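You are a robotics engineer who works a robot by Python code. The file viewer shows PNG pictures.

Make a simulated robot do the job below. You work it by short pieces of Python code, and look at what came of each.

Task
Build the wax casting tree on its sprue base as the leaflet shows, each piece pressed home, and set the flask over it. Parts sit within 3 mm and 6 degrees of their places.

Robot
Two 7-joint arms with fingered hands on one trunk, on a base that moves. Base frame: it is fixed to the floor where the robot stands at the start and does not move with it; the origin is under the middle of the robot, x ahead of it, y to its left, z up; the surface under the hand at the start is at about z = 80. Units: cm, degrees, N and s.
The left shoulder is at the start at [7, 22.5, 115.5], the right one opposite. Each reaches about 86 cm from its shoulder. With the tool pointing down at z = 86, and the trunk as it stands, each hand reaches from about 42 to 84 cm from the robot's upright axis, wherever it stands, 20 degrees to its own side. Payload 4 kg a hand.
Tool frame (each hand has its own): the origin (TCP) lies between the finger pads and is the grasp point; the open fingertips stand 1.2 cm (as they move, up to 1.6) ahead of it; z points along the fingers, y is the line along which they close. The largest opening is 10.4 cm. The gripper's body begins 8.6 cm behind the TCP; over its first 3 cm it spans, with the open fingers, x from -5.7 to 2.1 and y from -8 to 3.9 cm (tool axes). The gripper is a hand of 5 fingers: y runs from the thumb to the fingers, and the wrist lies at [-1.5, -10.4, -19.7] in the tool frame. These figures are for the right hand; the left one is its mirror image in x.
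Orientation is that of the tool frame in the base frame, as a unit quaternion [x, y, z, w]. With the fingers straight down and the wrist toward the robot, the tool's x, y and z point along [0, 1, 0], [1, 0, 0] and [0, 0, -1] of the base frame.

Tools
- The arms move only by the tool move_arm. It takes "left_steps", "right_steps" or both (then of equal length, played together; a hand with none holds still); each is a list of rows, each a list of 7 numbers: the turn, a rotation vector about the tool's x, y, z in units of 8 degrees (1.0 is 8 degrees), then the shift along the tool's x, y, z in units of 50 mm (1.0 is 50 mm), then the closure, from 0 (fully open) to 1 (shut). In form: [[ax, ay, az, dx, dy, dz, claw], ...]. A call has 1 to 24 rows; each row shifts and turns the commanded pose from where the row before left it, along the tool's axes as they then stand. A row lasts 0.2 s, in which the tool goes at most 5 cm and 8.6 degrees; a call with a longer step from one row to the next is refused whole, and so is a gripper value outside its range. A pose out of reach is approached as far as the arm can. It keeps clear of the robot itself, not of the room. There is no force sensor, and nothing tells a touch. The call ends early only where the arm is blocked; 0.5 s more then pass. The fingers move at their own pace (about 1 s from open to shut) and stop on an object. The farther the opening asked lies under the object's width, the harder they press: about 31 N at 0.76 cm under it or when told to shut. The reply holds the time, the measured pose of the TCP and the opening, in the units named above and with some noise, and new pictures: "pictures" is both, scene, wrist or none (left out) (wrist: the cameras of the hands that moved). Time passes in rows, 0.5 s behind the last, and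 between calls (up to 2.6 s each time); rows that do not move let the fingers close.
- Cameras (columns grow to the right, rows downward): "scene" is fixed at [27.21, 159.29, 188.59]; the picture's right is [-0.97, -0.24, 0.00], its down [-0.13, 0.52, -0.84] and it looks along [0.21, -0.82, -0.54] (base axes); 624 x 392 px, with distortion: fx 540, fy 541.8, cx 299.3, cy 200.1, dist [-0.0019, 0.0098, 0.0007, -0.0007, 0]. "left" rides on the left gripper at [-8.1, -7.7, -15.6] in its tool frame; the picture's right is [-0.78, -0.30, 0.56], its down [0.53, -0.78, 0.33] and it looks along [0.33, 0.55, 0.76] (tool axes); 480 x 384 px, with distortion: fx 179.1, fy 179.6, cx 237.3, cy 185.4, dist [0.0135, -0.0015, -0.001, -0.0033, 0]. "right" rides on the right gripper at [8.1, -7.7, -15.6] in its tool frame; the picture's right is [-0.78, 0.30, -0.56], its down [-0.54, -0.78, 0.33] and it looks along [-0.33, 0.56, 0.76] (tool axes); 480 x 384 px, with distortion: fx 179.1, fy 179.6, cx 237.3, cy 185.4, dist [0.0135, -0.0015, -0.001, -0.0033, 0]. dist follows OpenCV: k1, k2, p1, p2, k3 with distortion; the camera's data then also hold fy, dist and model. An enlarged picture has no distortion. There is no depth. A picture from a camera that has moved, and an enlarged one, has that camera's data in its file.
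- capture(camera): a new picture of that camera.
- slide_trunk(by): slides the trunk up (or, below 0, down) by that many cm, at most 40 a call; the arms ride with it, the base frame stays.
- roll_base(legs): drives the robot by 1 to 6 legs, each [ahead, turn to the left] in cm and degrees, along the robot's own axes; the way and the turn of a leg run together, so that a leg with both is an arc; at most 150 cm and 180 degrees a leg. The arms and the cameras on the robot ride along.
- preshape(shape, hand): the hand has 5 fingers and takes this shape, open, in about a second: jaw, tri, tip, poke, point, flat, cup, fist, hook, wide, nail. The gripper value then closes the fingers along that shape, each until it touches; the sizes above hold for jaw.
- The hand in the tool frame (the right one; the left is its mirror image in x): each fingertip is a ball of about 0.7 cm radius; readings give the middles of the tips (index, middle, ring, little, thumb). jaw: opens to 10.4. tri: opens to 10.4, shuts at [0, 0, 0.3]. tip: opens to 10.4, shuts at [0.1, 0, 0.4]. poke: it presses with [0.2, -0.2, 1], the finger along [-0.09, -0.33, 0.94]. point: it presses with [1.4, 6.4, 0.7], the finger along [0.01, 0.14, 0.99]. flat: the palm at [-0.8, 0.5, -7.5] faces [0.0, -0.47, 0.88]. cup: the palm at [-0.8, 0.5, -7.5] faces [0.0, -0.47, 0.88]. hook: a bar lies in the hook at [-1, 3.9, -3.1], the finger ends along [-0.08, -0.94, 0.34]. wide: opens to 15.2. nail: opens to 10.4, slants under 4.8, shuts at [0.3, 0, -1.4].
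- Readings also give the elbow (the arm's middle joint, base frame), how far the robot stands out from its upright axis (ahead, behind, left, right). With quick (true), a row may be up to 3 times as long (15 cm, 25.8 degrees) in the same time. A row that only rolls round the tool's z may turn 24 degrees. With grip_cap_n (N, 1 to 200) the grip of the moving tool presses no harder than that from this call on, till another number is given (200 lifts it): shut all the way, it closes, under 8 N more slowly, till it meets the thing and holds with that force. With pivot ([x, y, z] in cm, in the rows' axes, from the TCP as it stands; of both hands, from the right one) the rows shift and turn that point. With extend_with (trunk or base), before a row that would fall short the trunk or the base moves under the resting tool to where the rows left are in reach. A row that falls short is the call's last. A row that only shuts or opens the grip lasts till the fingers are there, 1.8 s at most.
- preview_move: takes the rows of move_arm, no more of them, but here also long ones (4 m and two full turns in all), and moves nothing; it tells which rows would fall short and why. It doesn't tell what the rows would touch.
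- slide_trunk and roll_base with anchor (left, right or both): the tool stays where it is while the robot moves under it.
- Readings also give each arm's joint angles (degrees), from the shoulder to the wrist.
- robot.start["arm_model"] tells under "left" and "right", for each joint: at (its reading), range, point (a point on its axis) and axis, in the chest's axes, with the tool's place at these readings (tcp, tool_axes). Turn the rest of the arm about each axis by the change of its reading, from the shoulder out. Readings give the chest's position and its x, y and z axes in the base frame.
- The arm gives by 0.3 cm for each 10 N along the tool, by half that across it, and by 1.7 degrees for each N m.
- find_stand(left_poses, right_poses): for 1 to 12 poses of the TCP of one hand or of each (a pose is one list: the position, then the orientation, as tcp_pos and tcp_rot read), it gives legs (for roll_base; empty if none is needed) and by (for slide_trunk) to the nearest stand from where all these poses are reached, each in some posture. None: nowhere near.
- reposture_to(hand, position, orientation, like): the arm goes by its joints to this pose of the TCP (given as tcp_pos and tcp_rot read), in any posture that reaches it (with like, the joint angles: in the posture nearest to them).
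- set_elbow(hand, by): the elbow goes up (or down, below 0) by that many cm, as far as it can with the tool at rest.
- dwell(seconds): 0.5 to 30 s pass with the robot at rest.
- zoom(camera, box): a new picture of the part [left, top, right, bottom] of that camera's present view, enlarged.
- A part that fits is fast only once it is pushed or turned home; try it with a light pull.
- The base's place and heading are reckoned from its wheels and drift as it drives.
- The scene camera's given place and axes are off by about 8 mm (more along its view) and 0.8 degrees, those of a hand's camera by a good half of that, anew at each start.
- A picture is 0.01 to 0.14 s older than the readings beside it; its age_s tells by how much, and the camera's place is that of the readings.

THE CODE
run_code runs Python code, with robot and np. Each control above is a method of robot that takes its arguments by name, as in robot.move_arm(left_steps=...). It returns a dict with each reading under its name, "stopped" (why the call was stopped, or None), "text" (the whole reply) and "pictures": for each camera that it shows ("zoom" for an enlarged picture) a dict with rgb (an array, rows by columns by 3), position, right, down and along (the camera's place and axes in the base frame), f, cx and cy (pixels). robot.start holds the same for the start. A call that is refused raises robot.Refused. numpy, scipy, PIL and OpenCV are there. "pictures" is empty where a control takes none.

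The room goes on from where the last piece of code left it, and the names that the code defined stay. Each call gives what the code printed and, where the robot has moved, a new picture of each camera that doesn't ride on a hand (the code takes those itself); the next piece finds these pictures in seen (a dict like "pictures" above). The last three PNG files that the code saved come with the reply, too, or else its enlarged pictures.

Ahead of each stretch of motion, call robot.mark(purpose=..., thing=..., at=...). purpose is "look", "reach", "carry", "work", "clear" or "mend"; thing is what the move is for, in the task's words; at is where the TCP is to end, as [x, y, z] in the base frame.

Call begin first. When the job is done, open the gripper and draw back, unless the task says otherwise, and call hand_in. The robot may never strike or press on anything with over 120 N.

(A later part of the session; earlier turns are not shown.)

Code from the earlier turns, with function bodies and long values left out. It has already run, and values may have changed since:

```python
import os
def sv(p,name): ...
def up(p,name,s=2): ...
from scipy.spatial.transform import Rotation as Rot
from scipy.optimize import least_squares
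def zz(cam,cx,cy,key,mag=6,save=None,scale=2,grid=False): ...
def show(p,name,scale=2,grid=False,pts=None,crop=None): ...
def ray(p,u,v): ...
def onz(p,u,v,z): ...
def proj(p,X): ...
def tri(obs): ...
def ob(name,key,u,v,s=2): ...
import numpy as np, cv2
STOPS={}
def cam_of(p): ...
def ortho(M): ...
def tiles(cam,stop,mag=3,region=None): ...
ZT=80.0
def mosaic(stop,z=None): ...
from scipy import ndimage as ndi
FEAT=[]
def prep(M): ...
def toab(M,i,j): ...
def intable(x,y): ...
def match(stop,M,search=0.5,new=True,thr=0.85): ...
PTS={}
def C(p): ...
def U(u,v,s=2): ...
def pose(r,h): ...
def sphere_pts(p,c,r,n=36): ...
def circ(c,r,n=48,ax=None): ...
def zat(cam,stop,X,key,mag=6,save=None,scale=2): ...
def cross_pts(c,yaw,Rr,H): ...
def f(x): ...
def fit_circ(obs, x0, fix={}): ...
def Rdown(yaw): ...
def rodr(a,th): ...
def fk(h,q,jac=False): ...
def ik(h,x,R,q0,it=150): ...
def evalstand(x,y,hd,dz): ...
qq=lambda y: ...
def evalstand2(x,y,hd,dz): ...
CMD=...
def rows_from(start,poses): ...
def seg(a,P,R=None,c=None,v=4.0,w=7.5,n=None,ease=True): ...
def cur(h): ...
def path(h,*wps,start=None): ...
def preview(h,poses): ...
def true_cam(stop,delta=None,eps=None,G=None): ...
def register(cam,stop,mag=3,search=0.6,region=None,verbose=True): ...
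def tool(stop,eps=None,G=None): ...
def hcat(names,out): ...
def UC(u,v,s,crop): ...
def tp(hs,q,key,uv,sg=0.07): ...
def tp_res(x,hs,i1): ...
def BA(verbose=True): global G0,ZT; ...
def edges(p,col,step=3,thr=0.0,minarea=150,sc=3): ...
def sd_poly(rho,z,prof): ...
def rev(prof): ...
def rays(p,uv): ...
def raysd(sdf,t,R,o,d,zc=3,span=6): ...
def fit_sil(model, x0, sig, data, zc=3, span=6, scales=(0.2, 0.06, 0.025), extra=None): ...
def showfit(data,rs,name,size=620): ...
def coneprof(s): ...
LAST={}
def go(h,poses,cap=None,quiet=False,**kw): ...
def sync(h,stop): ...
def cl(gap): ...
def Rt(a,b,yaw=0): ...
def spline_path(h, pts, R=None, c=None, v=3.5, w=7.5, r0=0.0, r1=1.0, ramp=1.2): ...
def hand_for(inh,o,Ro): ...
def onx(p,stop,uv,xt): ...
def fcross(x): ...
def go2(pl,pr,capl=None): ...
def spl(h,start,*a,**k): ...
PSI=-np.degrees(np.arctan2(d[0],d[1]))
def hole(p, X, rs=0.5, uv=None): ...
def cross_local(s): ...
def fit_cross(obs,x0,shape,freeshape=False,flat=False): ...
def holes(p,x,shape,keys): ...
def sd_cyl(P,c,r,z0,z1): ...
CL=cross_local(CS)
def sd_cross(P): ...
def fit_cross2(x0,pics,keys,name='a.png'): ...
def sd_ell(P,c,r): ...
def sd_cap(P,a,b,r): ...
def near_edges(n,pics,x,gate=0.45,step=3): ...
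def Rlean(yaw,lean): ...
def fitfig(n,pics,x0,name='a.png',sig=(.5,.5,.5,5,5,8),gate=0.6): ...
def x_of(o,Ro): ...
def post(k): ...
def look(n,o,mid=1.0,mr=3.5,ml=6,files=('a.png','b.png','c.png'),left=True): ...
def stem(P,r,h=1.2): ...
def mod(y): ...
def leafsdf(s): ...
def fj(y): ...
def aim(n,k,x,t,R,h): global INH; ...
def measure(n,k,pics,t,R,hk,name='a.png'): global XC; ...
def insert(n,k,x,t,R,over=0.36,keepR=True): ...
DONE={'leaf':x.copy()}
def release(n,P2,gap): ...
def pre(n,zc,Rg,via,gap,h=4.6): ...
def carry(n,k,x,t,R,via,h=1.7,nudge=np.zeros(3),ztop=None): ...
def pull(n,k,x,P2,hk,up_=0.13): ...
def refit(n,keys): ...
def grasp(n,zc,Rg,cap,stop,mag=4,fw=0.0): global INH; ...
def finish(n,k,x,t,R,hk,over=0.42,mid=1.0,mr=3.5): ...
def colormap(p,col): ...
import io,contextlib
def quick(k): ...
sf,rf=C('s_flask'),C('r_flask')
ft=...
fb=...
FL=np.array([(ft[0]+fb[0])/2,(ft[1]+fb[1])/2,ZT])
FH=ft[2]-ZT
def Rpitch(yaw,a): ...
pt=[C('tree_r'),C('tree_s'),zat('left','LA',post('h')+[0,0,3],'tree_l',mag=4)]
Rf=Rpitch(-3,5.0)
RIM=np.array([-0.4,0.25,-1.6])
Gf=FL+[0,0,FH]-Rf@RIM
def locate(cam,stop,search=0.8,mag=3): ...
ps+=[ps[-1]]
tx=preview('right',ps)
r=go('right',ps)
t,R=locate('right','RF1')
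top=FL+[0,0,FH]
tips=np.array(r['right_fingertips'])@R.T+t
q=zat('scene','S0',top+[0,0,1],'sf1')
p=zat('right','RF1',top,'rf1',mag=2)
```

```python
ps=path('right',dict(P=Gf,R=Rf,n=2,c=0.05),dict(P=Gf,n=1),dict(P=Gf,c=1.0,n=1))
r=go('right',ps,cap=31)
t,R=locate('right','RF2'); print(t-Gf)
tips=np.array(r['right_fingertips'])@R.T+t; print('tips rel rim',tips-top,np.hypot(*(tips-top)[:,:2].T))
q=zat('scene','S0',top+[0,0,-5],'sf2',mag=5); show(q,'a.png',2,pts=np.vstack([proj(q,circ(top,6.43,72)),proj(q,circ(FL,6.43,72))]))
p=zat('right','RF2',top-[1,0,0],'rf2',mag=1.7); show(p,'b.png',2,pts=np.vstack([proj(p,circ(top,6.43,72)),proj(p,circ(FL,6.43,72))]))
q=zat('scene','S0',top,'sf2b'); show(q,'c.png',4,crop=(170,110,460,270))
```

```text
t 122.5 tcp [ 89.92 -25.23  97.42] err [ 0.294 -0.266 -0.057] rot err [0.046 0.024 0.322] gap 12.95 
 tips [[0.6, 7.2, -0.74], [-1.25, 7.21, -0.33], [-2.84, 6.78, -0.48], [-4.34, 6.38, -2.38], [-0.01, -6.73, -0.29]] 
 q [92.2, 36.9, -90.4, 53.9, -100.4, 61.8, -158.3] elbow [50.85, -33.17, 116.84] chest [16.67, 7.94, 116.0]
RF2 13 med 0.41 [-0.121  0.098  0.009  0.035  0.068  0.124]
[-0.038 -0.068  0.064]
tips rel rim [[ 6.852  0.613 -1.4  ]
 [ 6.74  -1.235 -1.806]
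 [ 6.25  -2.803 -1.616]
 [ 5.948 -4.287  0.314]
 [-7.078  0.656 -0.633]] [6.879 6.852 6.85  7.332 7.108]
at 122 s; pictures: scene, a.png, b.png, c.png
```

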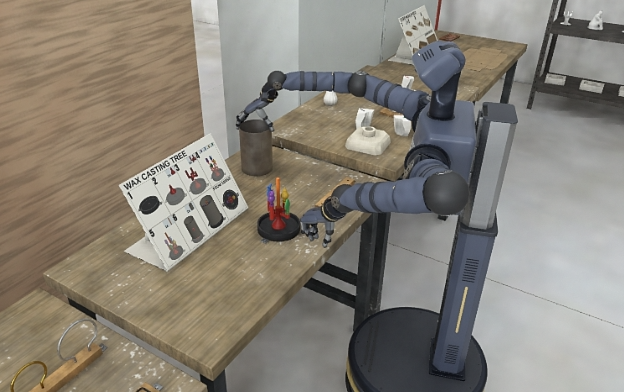

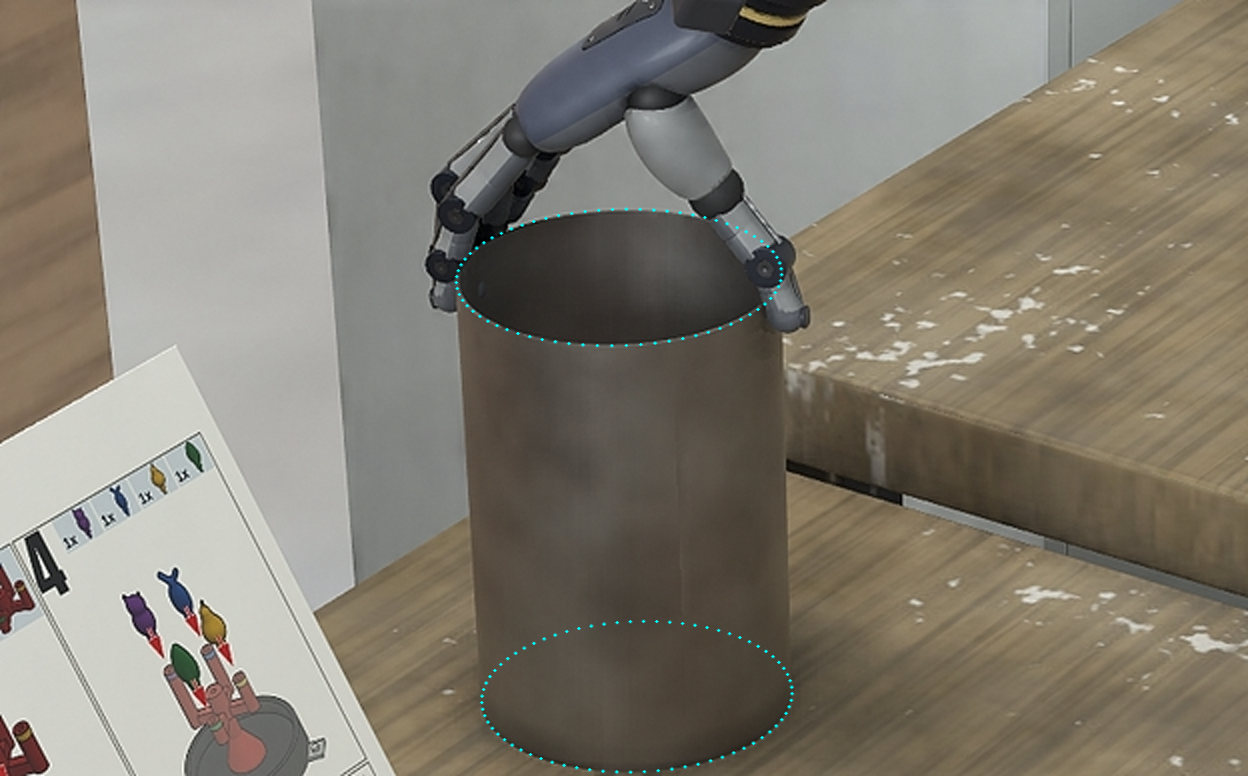

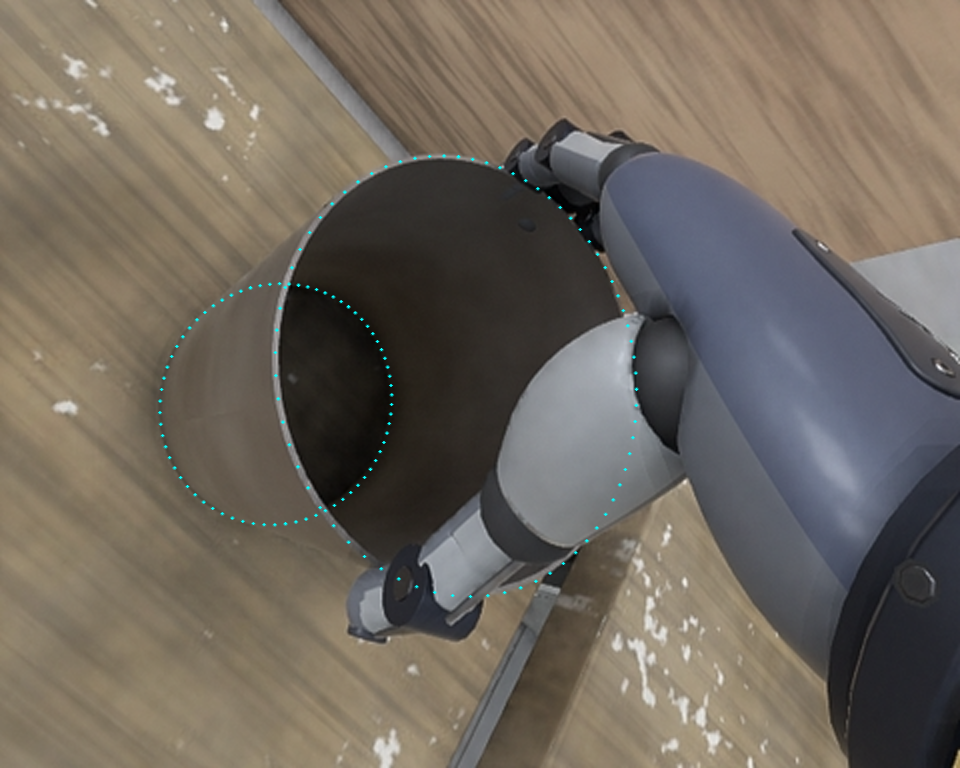

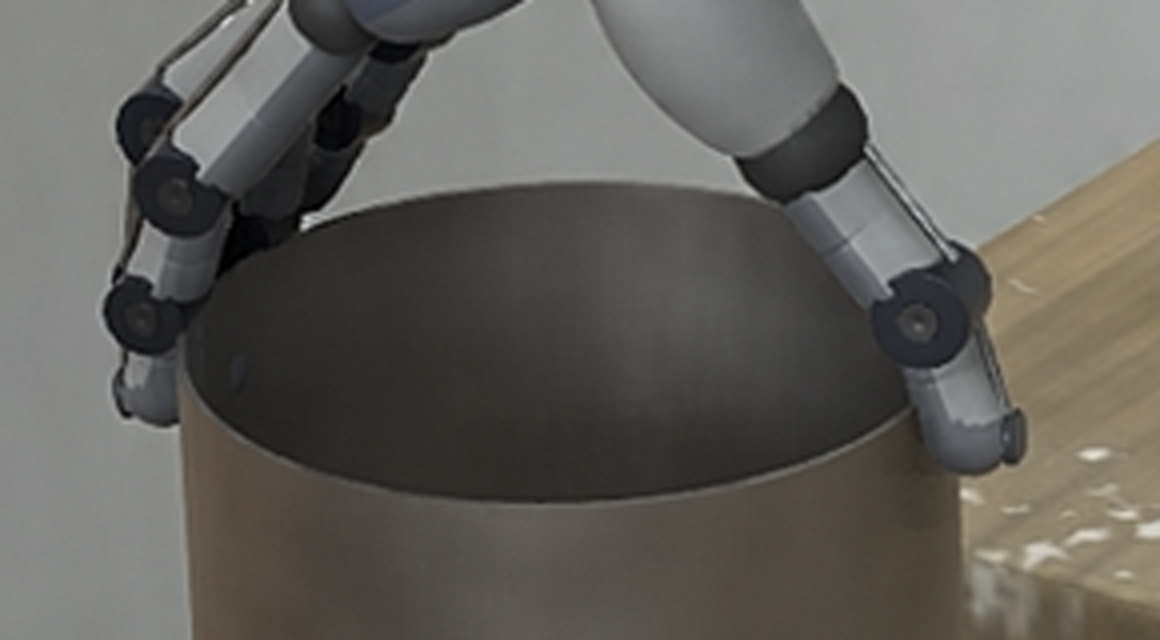

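```python
FR=6.42
sd_fl=lambda P: sd_cyl(P,(0,0),FR,0,FH)
def fl_edges(p,x,win):
    Rm=Rt(x[3],x[4]); Pp=np.vstack([circ([0,0,0],FR,120),circ([0,0,FH],FR,120)])@Rm.T+x[:3]; uv=proj(p,Pp)
    from scipy.spatial import ConvexHull
    hl=uv[ConvexHull(uv).vertices]; hl=np.vstack([hl,hl[:1]]); d=np.r_[0,np.cumsum(np.linalg.norm(np.diff(hl,axis=0),axis=1))]; s=np.arange(0,d[-1],6)
    c=np.c_[np.interp(s,d,hl[:,0]),np.interp(s,d,hl[:,1])]; tg=np.roll(c,-1,0)-np.roll(c,1,0); tg/=np.linalg.norm(tg,axis=1)[:,None]; n=np.c_[tg[:,1],-tg[:,0]]
    Hh,W=p['rgb'].shape[:2]; k=(c[:,0]>win+2)&(c[:,1]>win+2)&(c[:,0]<W-win-3)&(c[:,1]<Hh-win-3); c,n,tg=c[k],n[k],tg[k]
    f=cv2.GaussianBlur(np.asarray(p['rgb']).astype(np.float32),(0,0),0.7); ts=np.arange(-win,win+.01,0.25); v=0
    for a in(-2,0,2):
        S=c[:,None]+ts[None,:,None]*n[:,None]+a*tg[:,None]; v=v+np.stack([ndi.map_coordinates(f[...,j],[S[...,1],S[...,0]],order=1) for j in range(3)],-1)/3
    g=np.sqrt((np.gradient(v,axis=1)**2).sum(-1))*4; i=g.argmax(1); ok=(g.max(1)>5)&(i>0)&(i<len(ts)-1)
    return (c+n*ts[i][:,None])[ok]
def fit_flask(pics,x0,wins=(12,6,3),name='a.png'):
    x=np.array(x0,float)
    for w in wins:
        data=[(p,fl_edges(p,x,w)) for p in pics]; data=[d for d in data if len(d[1])>5]
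        buf=io.StringIO()
        with contextlib.redirect_stdout(buf): x,rs=fit_sil(lambda x:(sd_fl,x[:3],Rt(x[3],x[4])),x,[1,1,1,3,3],data,9,16,scales=(0.4,0.15,0.06) if w>5 else (0.05,))
    print(buf.getvalue()); showfit(data,rs,name,600); return x
INH=(R.T@(FL-t),R.T); CMD['right']['p']=t.copy(); CMD['right']['R']=R.copy(); tf0=t.copy()
robot.mark(purpose="carry",thing="flask",at=[69.5,14.2,98.9])
r=go('right',path('right',dict(P=t+[0,0,0.6],n=1),dict(P=t+[0,0,2.0],n=2),dict(P=t+[0,0,2.0],n=1)))
t,R=locate('right','RF3'); print('sag',t-CMD['right']['p'])
o=t+R@INH[0]; pics=[zat('scene','S0',o+[0,0,9.5],'sf3',mag=4.5,save='b.png'),zat('right','RF3',o+[0,0,15],'rf3',mag=1.7)]
xf=fit_flask(pics,np.r_[o,0,0]); print('pred',o)
tips=np.array(r['right_fingertips'])@R.T+t; print('tips in flask frame',((tips-xf[:3])@Rt(xf[3],xf[4]))-[0,0,FH])
q=zat('scene','S0',o+[0,0,FH],'sf3b'); show(q,'c.png',4,crop=(170,110,460,270))
```

```text
t 124.2 tcp [ 89.76 -25.23  99.29] err [ 0.172 -0.199 -0.251] rot err [ 0.137  0.346 -0.239] gap 12.76 
 tips [[0.59, 7.14, -0.59], [-1.14, 7.12, -0.32], [-2.85, 6.69, -0.45], [-4.24, 6.29, -2.24], [-0.01, -6.73, -0.29]] 
 q [94.0, 37.2, -90.0, 54.3, -100.1, 63.9, -158.3] elbow [50.56, -32.96, 117.9] chest [16.92, 8.03, 115.98]
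RF3 16 med 0.4 [-0.046  0.201 -0.097  0.063  0.006  0.073]
sag [-0.082 -0.08  -0.229]
fit [ 89.759 -25.461  81.659   0.204   0.667] 
 +- [0.01  0.013 0.013 0.056 0.058] inl 149 / 206 rms 0.022

pred [ 89.863 -25.418  81.835]
tips in flask frame [[ 6.725  0.653 -1.307]
 [ 6.6   -1.074 -1.57 ]
 [ 6.098 -2.761 -1.404]
 [ 5.772 -4.133  0.415]
 [-7.139  0.73  -0.519]]
at 124 s; pictures: scene, b.png, a.png, c.png
```

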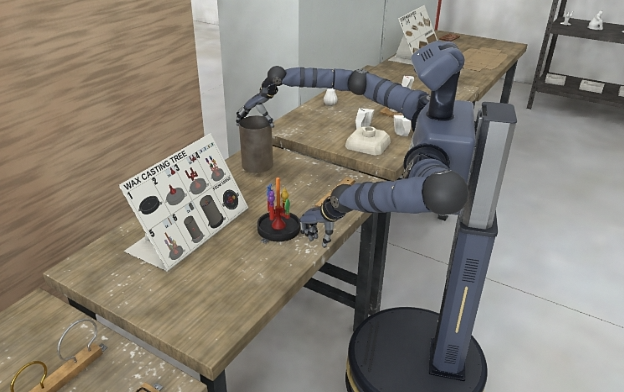

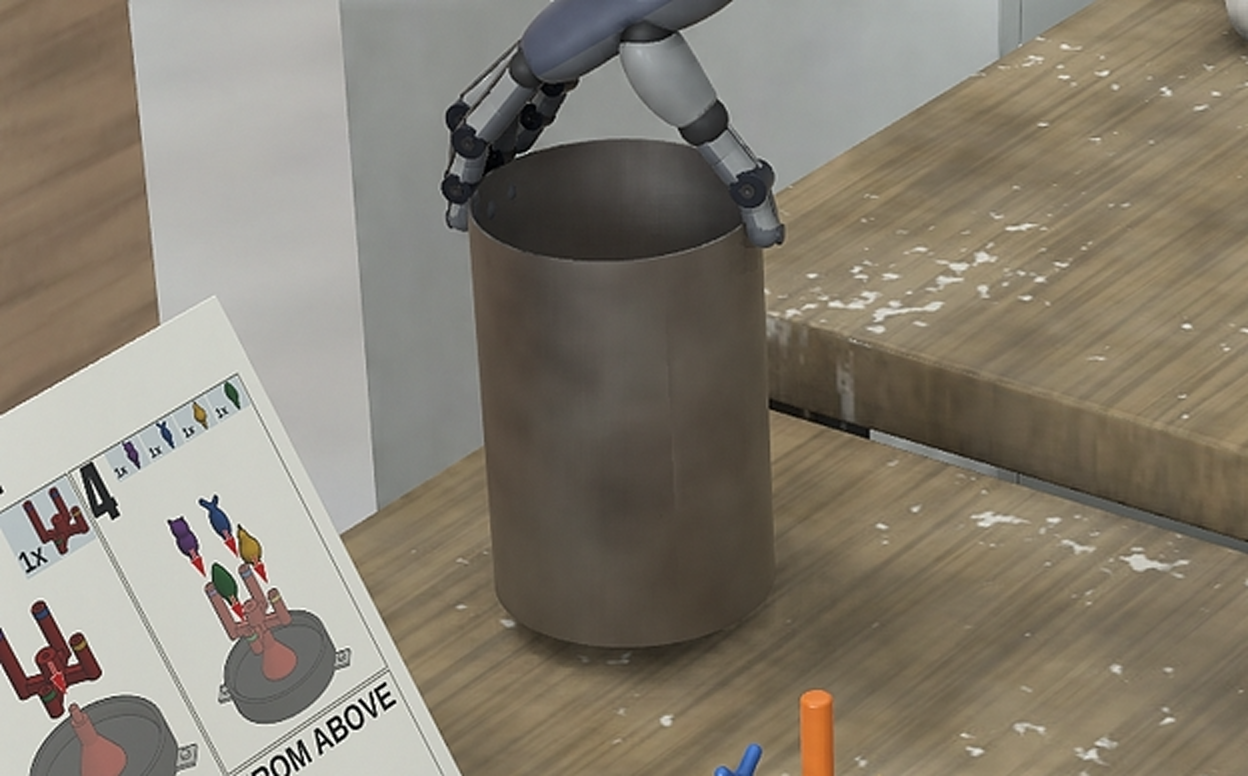

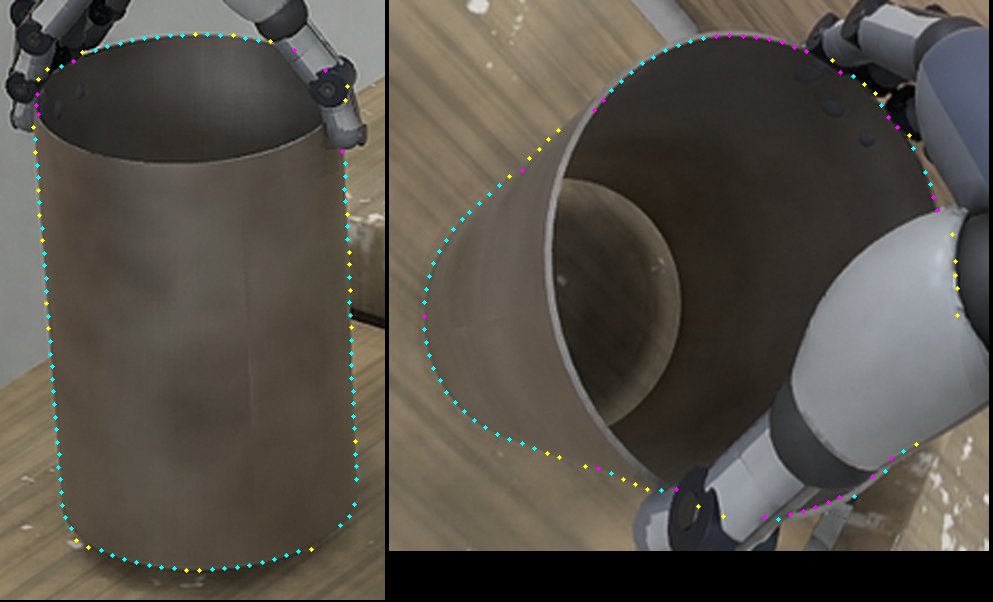

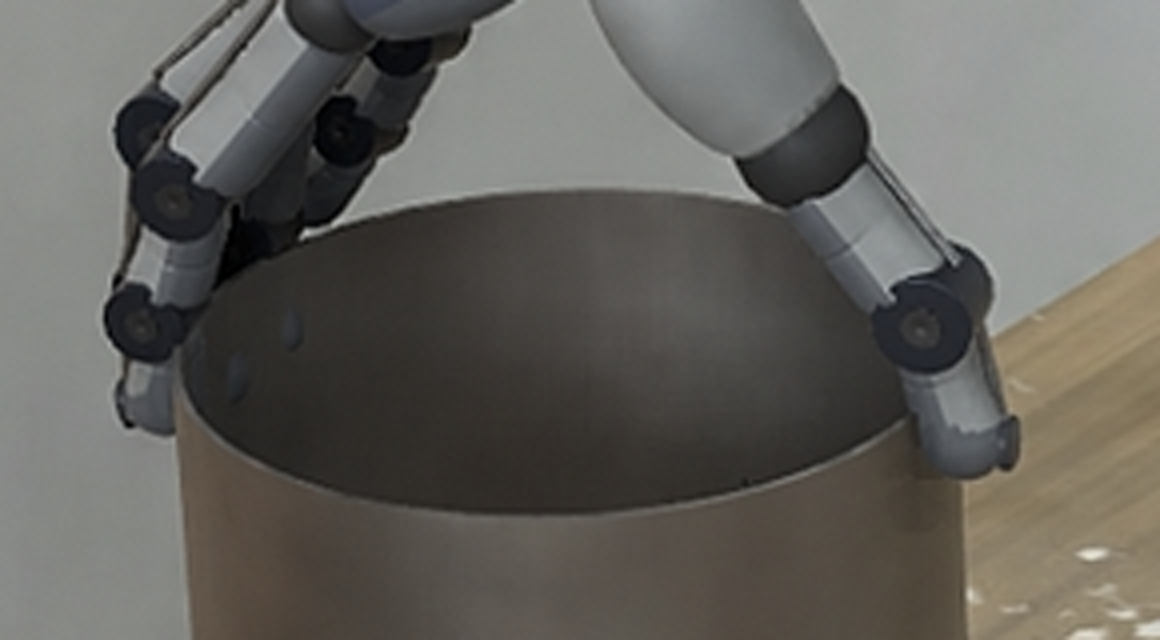

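```python
h0=R.T@(xf[:3]+Rt(xf[3],xf[4])@[0,0,FH]-t)
r=robot.dwell(seconds=1.5); print(r['right_finger_gap'],r['right_fingertips'])
t,R=locate('right','RF4'); pics=[zat('scene','S0',o+[0,0,9.5],'sf4',mag=4.5),zat('right','RF4',o+[0,0,15],'rf4',mag=1.7)]
xf=fit_flask(pics,xf,wins=(6,3)); h1=R.T@(xf[:3]+Rt(xf[3],xf[4])@[0,0,FH]-t); print('rim in hand',h0,h1,h1-h0)
```

```text
12.69 [[0.59, 7.14, -0.59], [-1.16, 7.13, -0.2], [-2.7, 6.77, -0.41], [-4.19, 6.1, -2.27], [-0.01, -6.73, -0.29]]
RF4 16 med 0.36 [ 0.019  0.188 -0.057  0.015 -0.117  0.074]
fit [ 89.697 -25.353  81.652   0.487   0.772] 
 +- [0.01  0.013 0.013 0.059 0.057] inl 158 / 203 rms 0.022

rim in hand [-0.392  0.373 -1.367] [-0.366  0.312 -1.372] [ 0.026 -0.061 -0.004]
at 126 s; pictures: scene, a.png
```

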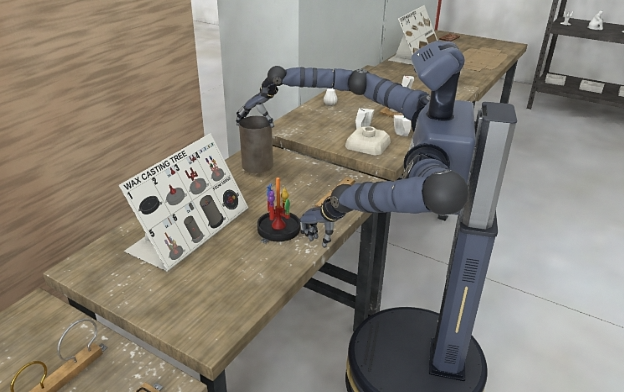

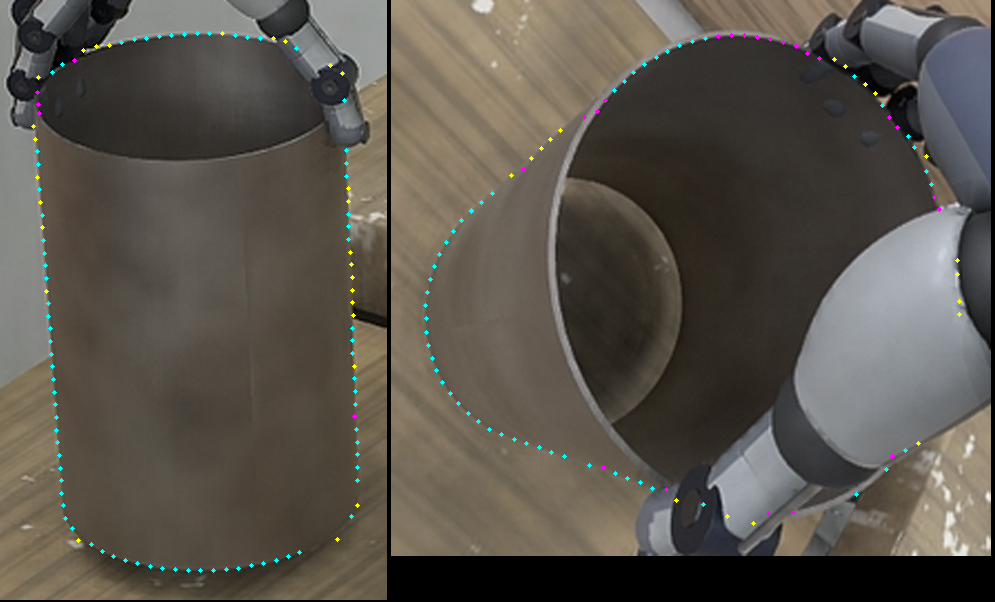

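```python
INH=(R.T@(xf[:3]-t),R.T@Rt(xf[3],xf[4])); CMD['right']['p']=t.copy(); CMD['right']['R']=R.copy()
AXB=PTS['peg'][:2].copy()
P1,R1=hand_for(INH,[*AXB,99.0],np.eye(3)); off=P1-[*AXB,99.0]
ps=spline_path('right',[np.array(v)+off for v in ([87,-24,88],[77,-10,99.5],[72.5,1,103],[*AXB,102.8])]+[P1],R=R1,v=3.0,ramp=0.5); ps+=[ps[-1]]
rows=rows_from(CMD['right'],ps); print(len(ps),robot.preview_move(right_steps=rows[:24])['text'][:60])
tx=robot.preview_move(right_steps=rows_from(CMD['right'],ps[1::2]+[ps[-1]]))['text']; print(tx[:200]); assert tx.startswith('every')
print(np.round([np.linalg.norm(r_[3:6])*5 for r_ in rows],1)); print(np.round([p_[0]-off for p_ in ps[-12:]],1))
```

```text
24 every row is in reach
right fingertips at the last pose, as 
every row is in reach
right fingertips at the last pose, as now bent (base frame): [[76.8, 14.4, 116.6], [76.6, 12.7, 116.2], [76.2, 11.1, 116.5], [75.6, 9.7, 118.3], [62.9, 14.5, 117.3]]
[0.8 1.4 2.  2.5 2.8 2.9 2.9 2.9 2.9 2.9 2.9 2.9 2.9 2.9 2.9 2.9 2.9 2.9 2.9 2.5 1.8 1.4 0.8 0. ]
[[ 75.3  -5.7 100.9]
 [ 74.2  -3.2 101.7]
 [ 73.2  -0.6 102.5]
 [ 72.3   2.  103. ]
 [ 71.7   4.8 102.9]
 [ 71.1   7.6 102.9]
 [ 70.5  10.5 102.9]
 [ 70.   12.9 102.8]
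 [ 69.9  13.8 101.2]
 [ 69.9  13.8  99.8]
 [ 69.9  13.8  99. ]
 [ 69.9  13.8  99. ]]
at 126 s; pictures: scene
```

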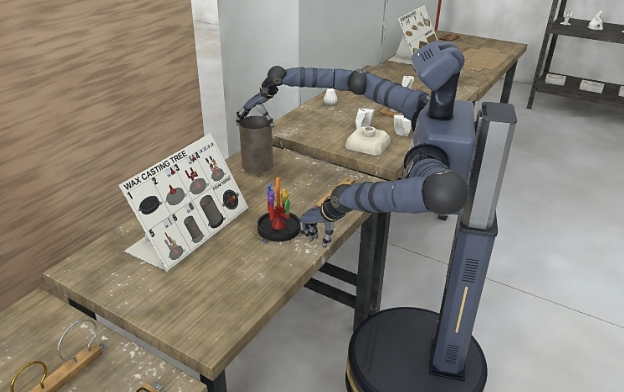

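```python
ps=spline_path('right',[np.array(v)+off for v in ([87,-24,88],[77,-10,99.5],[72.5,1,103],[70.6,9,102.8],[*AXB,102.0])],R=R1,v=3.2,ramp=0.55)
Pa=ps[-1][0]; ps+=[(Pa-[0,0,dz],R1,1.0) for dz in (0.7,1.8,2.7,3.0)]; print(len(ps))
r=go('right',ps)
t,R=locate('right','RF5'); print('diff',t-CMD['right']['p']); locate('left','LF5')
o=t+R@INH[0]; xp=x_of(o,R@INH[1])[:5]
pics=[zat('scene','S0',o+[0,0,3],'sf5',mag=3,save='b.png'),zat('right','RF5',o+[0,0,15],'rf5',mag=1.7),zat('left','LF5',o+[0,0,0],'lf5',mag=2,save='c.png')]
xf=fit_flask(pics,xp); print('pred',xp,'off axis',xf[:2]-AXB,'rim in hand',R.T@(xf[:3]+Rt(xf[3],xf[4])@[0,0,FH]-t))
```

```text
24
t 131.4 tcp [ 69.69  14.18 116.58] err [ 0.233  0.025 -0.058] rot err [-0.188 -0.188 -0.248] gap 12.39 
 tips [[0.59, 7.03, -0.64], [-1.07, 6.96, -0.25], [-2.69, 6.65, -0.19], [-4.3, 6.34, -2.28], [-0.01, -6.73, -0.29]] 
 q [117.4, 5.9, -86.7, 82.2, -96.1, 93.6, -102.3] elbow [52.83, -16.15, 131.23] chest [16.88, 8.05, 115.95]
RF5 95 med 0.33 [-0.012  0.131 -0.021 -0.048 -0.021 -0.018]
diff [-0.045  0.078 -0.058]
LF5 68 med 0.23 [ 0.146  0.125 -0.027  0.074  0.036  0.033]
fit [69.829 14.049 98.889  0.29  -0.275] 
 +- [0.01  0.011 0.011 0.062 0.053] inl 177 / 242 rms 0.024

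pred [69.894 13.823 98.945 -0.102 -0.268] off axis [-0.028  0.272] rim in hand [-0.273  0.244 -1.311]
at 131 s; pictures: scene, b.png, c.png, a.png
```

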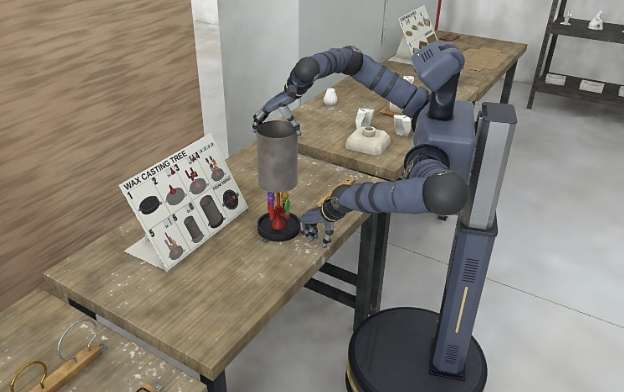

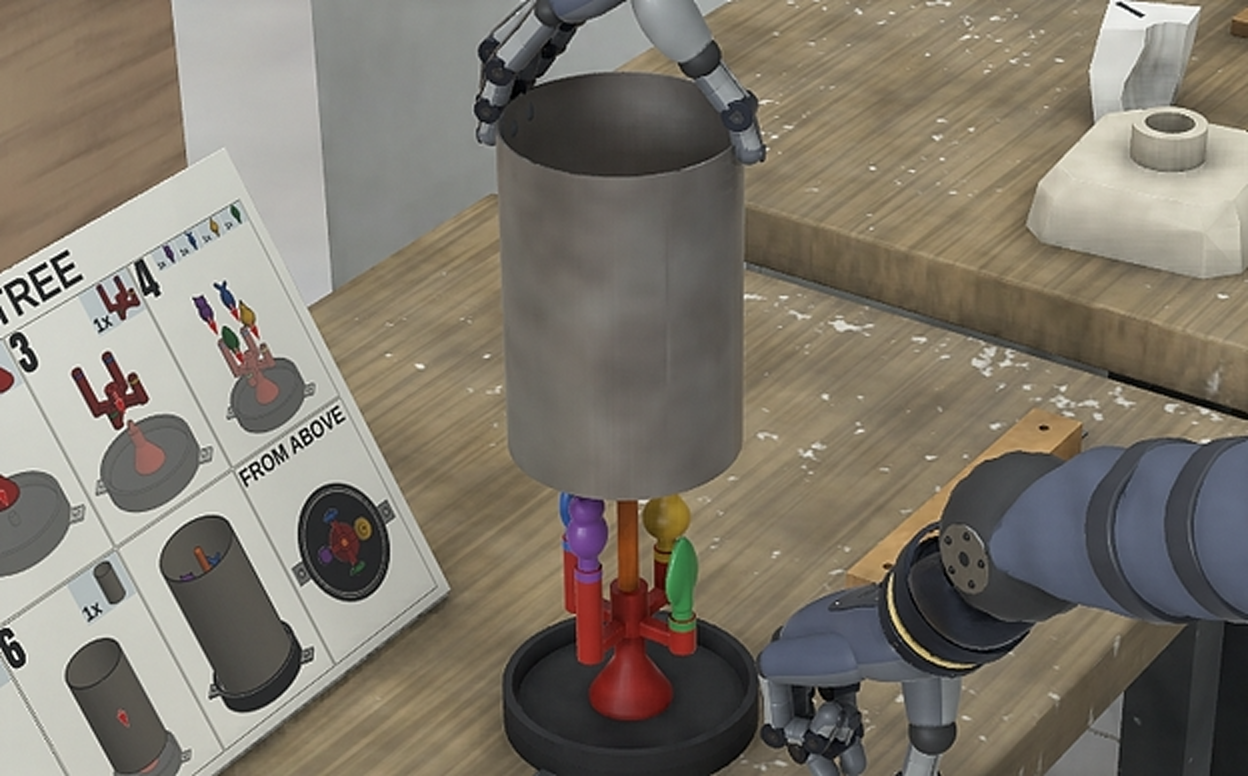

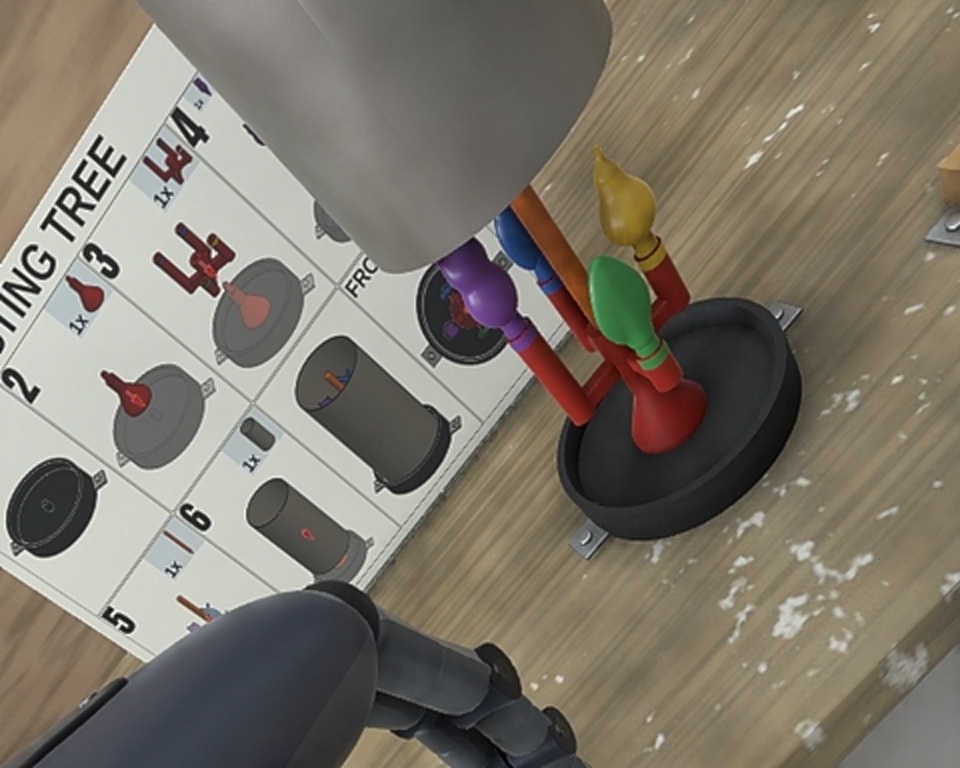

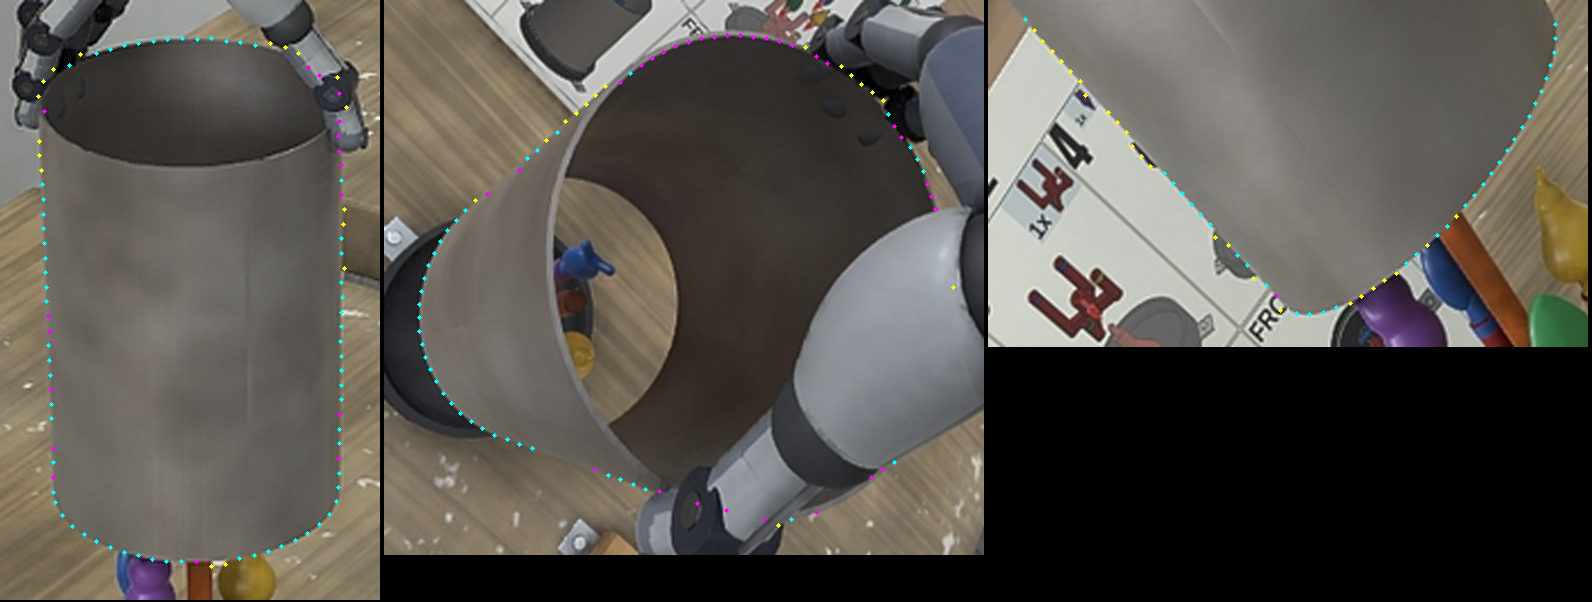

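```python
INH=(R.T@(xf[:3]-t),R.T@Rt(xf[3],xf[4])); CMD['right']['p']=t.copy(); CMD['right']['R']=R.copy()
P1,R1=hand_for(INH,[*AXB,98.3],np.eye(3))
ps=path('right',dict(P=P1,R=R1,n=1)); ps+=spl('right',ps[-1],[P1-[0,0,15.0]],v=1.8,ramp=0.4); ps+=[ps[-1]]
tx=preview('right',ps); print(len(ps),tx[:30]); assert tx.startswith('every')
r=go('right',ps)
t,R=locate('right','RF6'); print('diff',t-CMD['right']['p']); locate('left','LF6')
o=t+R@INH[0]; xp=x_of(o,R@INH[1])[:5]
pics=[zat('scene','S0',o+[0,0,8],'sf6',mag=4),zat('right','RF6',o+[0,0,15],'rf6',mag=1.7),zat('left','LF6',o+[0,0,4],'lf6',mag=2.2,save='c.png')]
zat('scene','S0',o,'sf6b',save='b.png')
xf=fit_flask(pics,xp); print('pred',xp,'off axis',xf[:2]-AXB,'rim in hand',R.T@(xf[:3]+Rt(xf[3],xf[4])@[0,0,FH]-t))
```

```text
13 every row is in reach
right fi
t 134.3 tcp [ 69.71  13.9  100.69] err [ 0.185 -0.15  -0.301] rot err [-0.197 -0.265  0.065] gap 12.41 
 tips [[0.43, 7.15, -0.65], [-1.17, 6.95, -0.13], [-2.64, 6.56, -0.3], [-4.3, 6.34, -2.28], [0.01, -6.84, -0.29]] 
 q [104.7, 7.8, -97.2, 93.9, -108.7, 84.0, -90.0] elbow [55.67, -17.28, 123.91] chest [16.88, 8.05, 115.95]
RF6 74 med 0.24 [ 0.021  0.093 -0.059  0.045  0.07   0.097]
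diff [-0.011 -0.079 -0.119]
LF6 67 med 0.29 [ 0.142  0.12  -0.014  0.077  0.05   0.03 ]
fit [69.893 13.832 83.187  0.22  -0.133] 
 +- [0.009 0.01  0.011 0.05  0.046] inl 248 / 327 rms 0.023

pred [69.937 13.643 83.183 -0.179 -0.297] off axis [0.035 0.054] rim in hand [-0.216  0.25  -1.316]
at 134 s; pictures: scene, c.png, b.png, a.png
```

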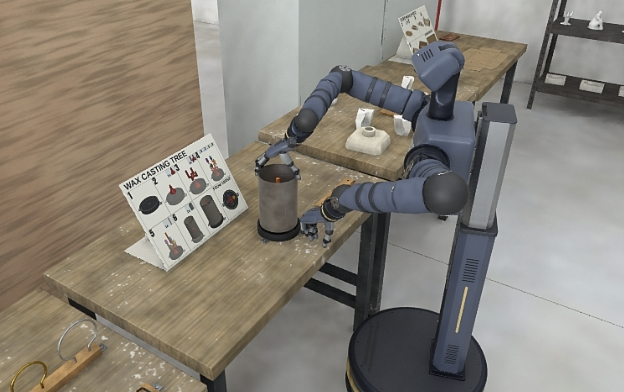

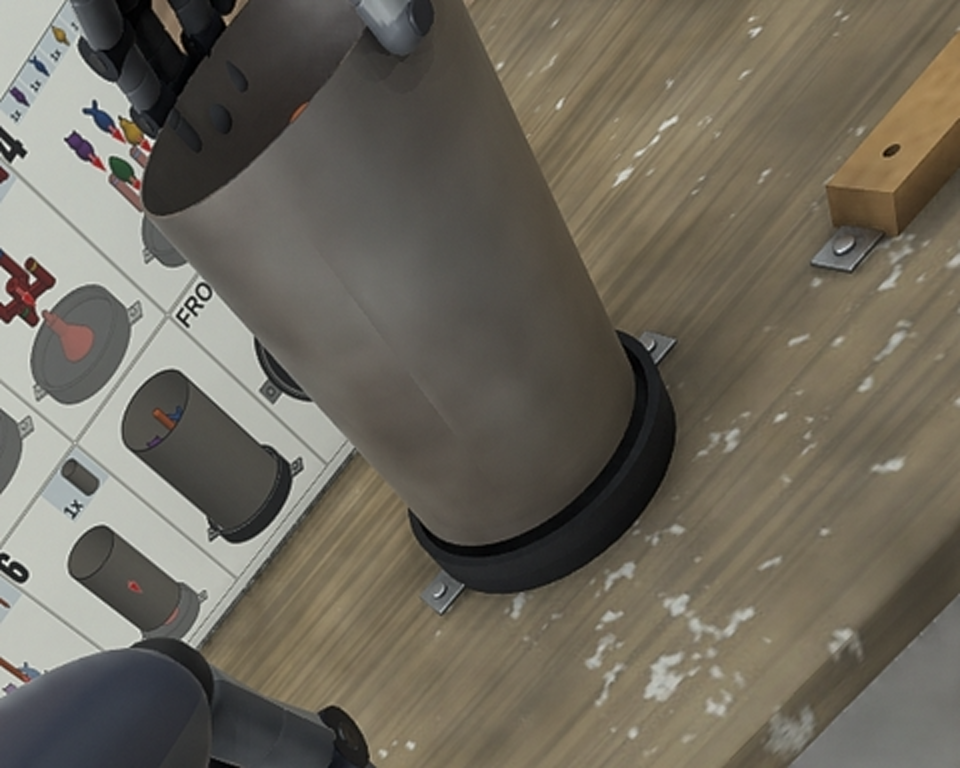

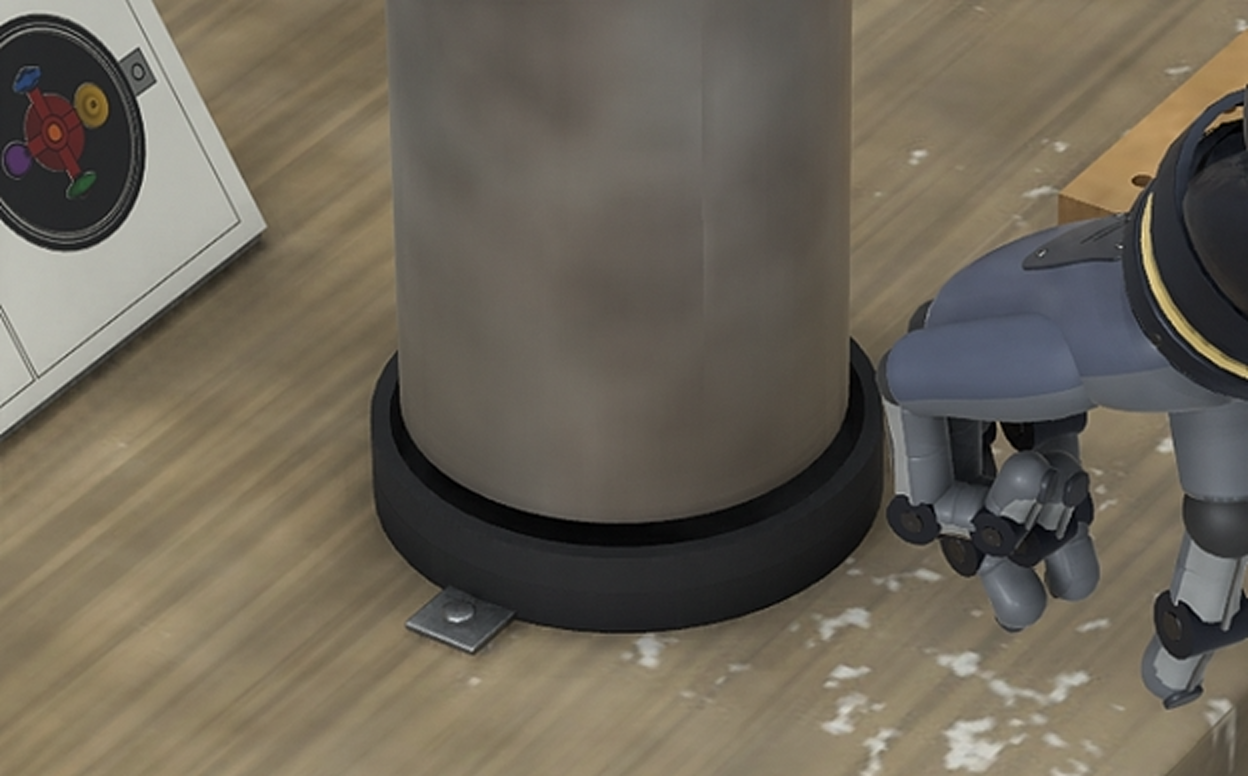

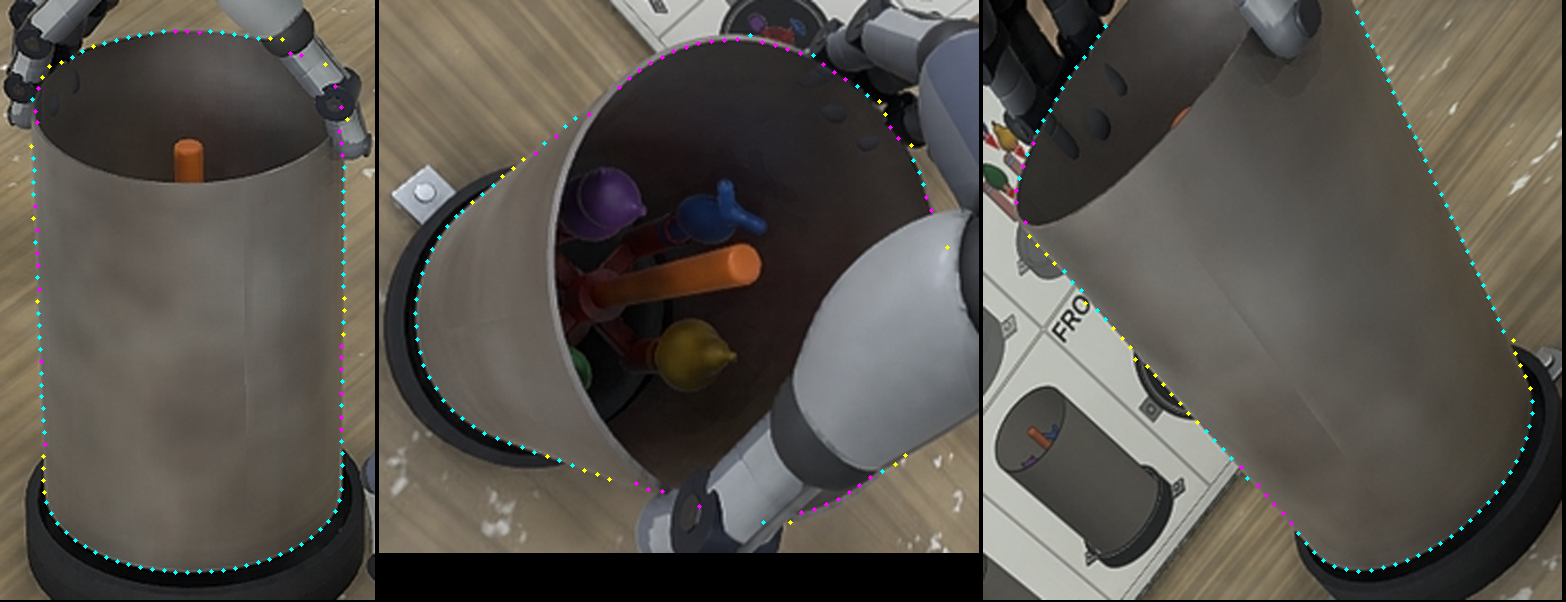

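```python
INH=(R.T@(xf[:3]-t),R.T@Rt(xf[3],xf[4]))
CMD['right']['p']=t.copy(); CMD['right']['R']=R.copy()
P1,R1=hand_for(INH,[*AXB,ZT+1.4+0.6],np.eye(3))
P2,R2=hand_for(INH,[*AXB,ZT+1.4-0.5],np.eye(3))
print(P1,P2)
robot.mark(purpose="carry",thing="flask",at=[float(v) for v in P2])
ps=path('right',dict(P=P1,R=R1,n=2),dict(P=P2,R=R2,n=3))
r=go('right',ps)
t7,R7=locate('right','RF7')
print(t7, t7-CMD['right']['p'], np.degrees(Rot.from_matrix(R7@CMD['right']['R'].T).as_rotvec()))
o=t7+R7@INH[0]; print('pred bottom',o)
locate('left','LF7')
o=np.array([*AXB,ZT+1.4])
pics=[zat('scene','S0',o+[0,0,8],'f7s',mag=4), zat('right','RF7',o+[0,0,15],'f7r',mag=1.7), zat('left','LF7',o+[0,0,4],'f7l',mag=2.2)]
xf7=fit_flask(pics,[*o,0,0]); print(xf7)
```

```text
[69.52  13.985 99.748] [69.52  13.985 98.648]
t 135.5 tcp [69.74 13.86 99.05] err [ 0.22  -0.125  0.402] rot err [ 0.285 -0.022  0.043] gap 12.6 
 tips [[0.43, 7.15, -0.65], [-1.17, 6.95, -0.13], [-2.64, 6.56, -0.3], [-4.3, 6.34, -2.28], [-0.17, -6.82, -0.27]] 
 q [103.2, 7.5, -98.5, 94.1, -110.4, 82.9, -88.9] elbow [55.22, -17.27, 123.09] chest [16.75, 7.97, 115.92]
RF7 71 med 0.24 [-0.083  0.04  -0.039 -0.12   0.031  0.02 ]
[69.509 13.989 99.102] [-0.011  0.005  0.453] [ 0.253 -0.076 -0.009]
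pred bottom [69.869 13.86  81.416]
LF7 64 med 0.26 [ 0.072 -0.019 -0.061  0.112  0.015  0.062]
fit [69.821 13.807 81.433  0.054 -0.173] 
 +- [0.01  0.011 0.012 0.061 0.058] inl 198 / 283 rms 0.023

[69.821 13.807 81.433  0.054 -0.173]
at 136 s; pictures: scene, a.png
```

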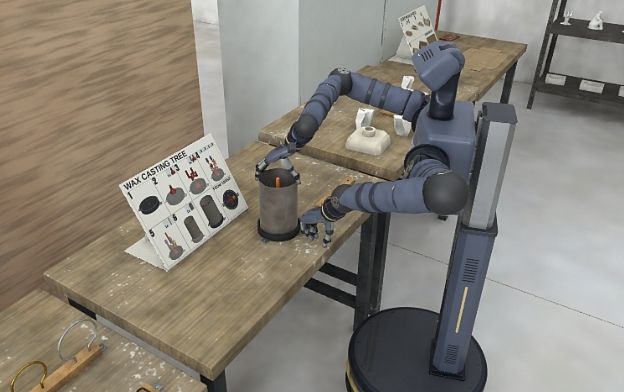

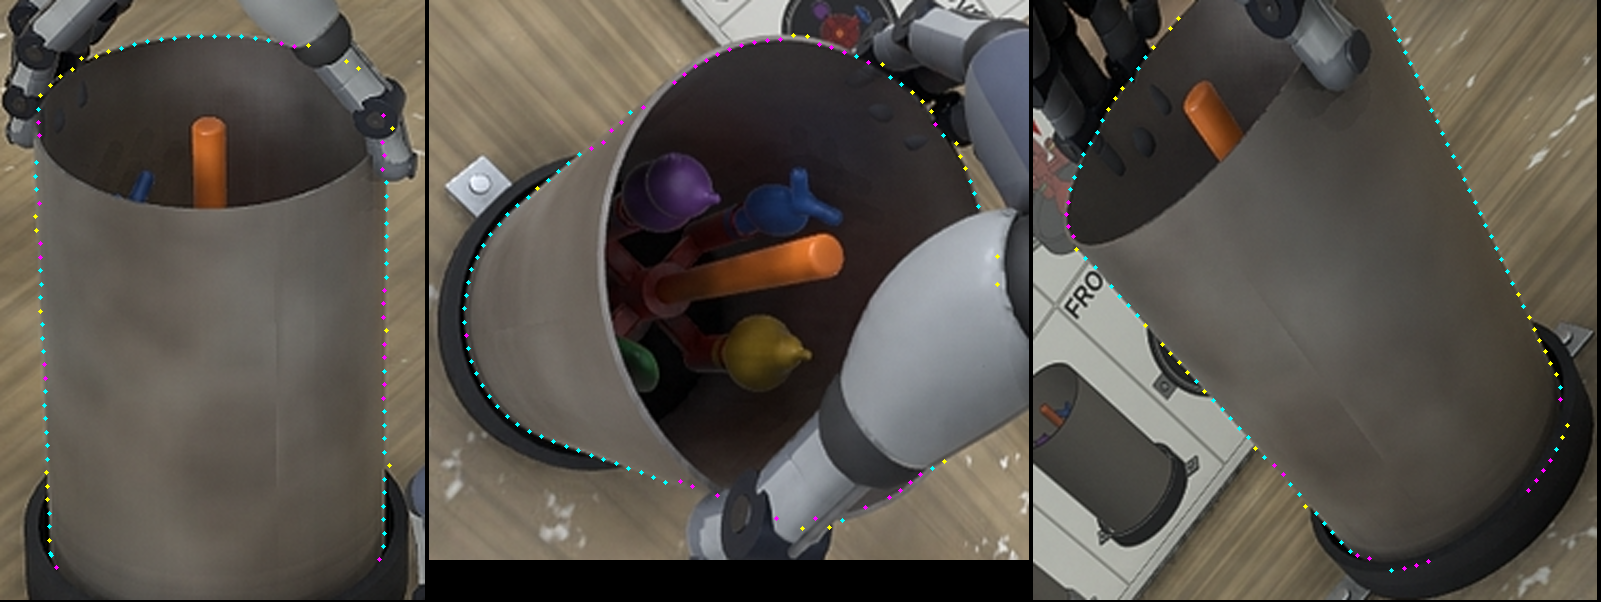

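```python
p0=CMD['right']['p'].copy(); R0_=CMD['right']['R'].copy()
op=path('right',dict(P=p0+[0,0,0.25],c=0.0,n=1),dict(P=p0+[0,0,0.25],c=0.0,n=3))
print(op[-1])
print(CMD['left'])
```

```text
(array([69.52 , 13.985, 98.898]), array([[ 0.05 ,  0.996, -0.076],
       [ 0.999, -0.051, -0.016],
       [-0.02 , -0.075, -0.997]]), np.float64(0.0))
{'p': array([50.952, 37.801, 96.004]), 'R': array([[ 0.577,  0.817,  0.008],
       [ 0.817, -0.577, -0.001],
       [ 0.004,  0.007, -1.   ]]), 'c': np.float64(0.7087378640776699)}
at 136 s; pictures: none, as the robot has not moved
```

```python
robot.mark(purpose="clear",thing="flask",at=[61.0,0.0,109.0])
op=path('right',dict(P=p0+[0,0,0.25],c=0.0,n=1),dict(P=p0+[0,0,0.25],c=0.0,n=1))
r=go('right',op)
ps=spline_path('right',[p0+[0,0,8],[61,0,109]],v=4.0)
print(len(ps)); print(preview('right',ps)[:300])
for q in ps: print(q[0])
locate('right','RF8')
o=np.array([*AXB,ZT+1.4])
p=zat('scene','S0',o+[0,0,15],'f8s',mag=5,save='b.png')
```

```text
t 137.1 tcp [69.7  13.87 98.95] err [ 0.18  -0.115  0.052] rot err [ 0.123 -0.018  0.049] gap 15.14 
 tips [[0.59, 8.34, -1.44], [-1.07, 8.28, -1.41], [-2.66, 8.43, -1.67], [-4.51, 7.74, -3.69], [-0.04, -8.34, -1.48]] 
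 q [103.1, 7.5, -98.6, 94.0, -110.4, 82.8, -89.0] elbow [55.61, -17.28, 123.16] chest [16.72, 7.99, 115.9]
9
every row is in reach
right fingertips at the last pose, as now bent (base frame): [[69.7, 0.2, 109.8], [69.6, -1.5, 109.8], [69.6, -3.1, 110.1], [69.0, -4.8, 112.2], [53.0, 0.4, 111.2]]
[69.52  13.985 99.981]
[ 69.52   13.985 102.228]
[ 69.505  13.96  105.495]
[ 68.062  11.592 107.051]
[ 66.23    8.585 107.556]
[ 64.398   5.577 108.062]
[ 62.715   2.815 108.527]
[ 61.558   0.915 108.846]
[ 61.   0. 109.]
RF8 69 med 0.27 [-0.042  0.128 -0.018  0.026  0.003  0.071]
at 137 s; pictures: scene, b.png
```

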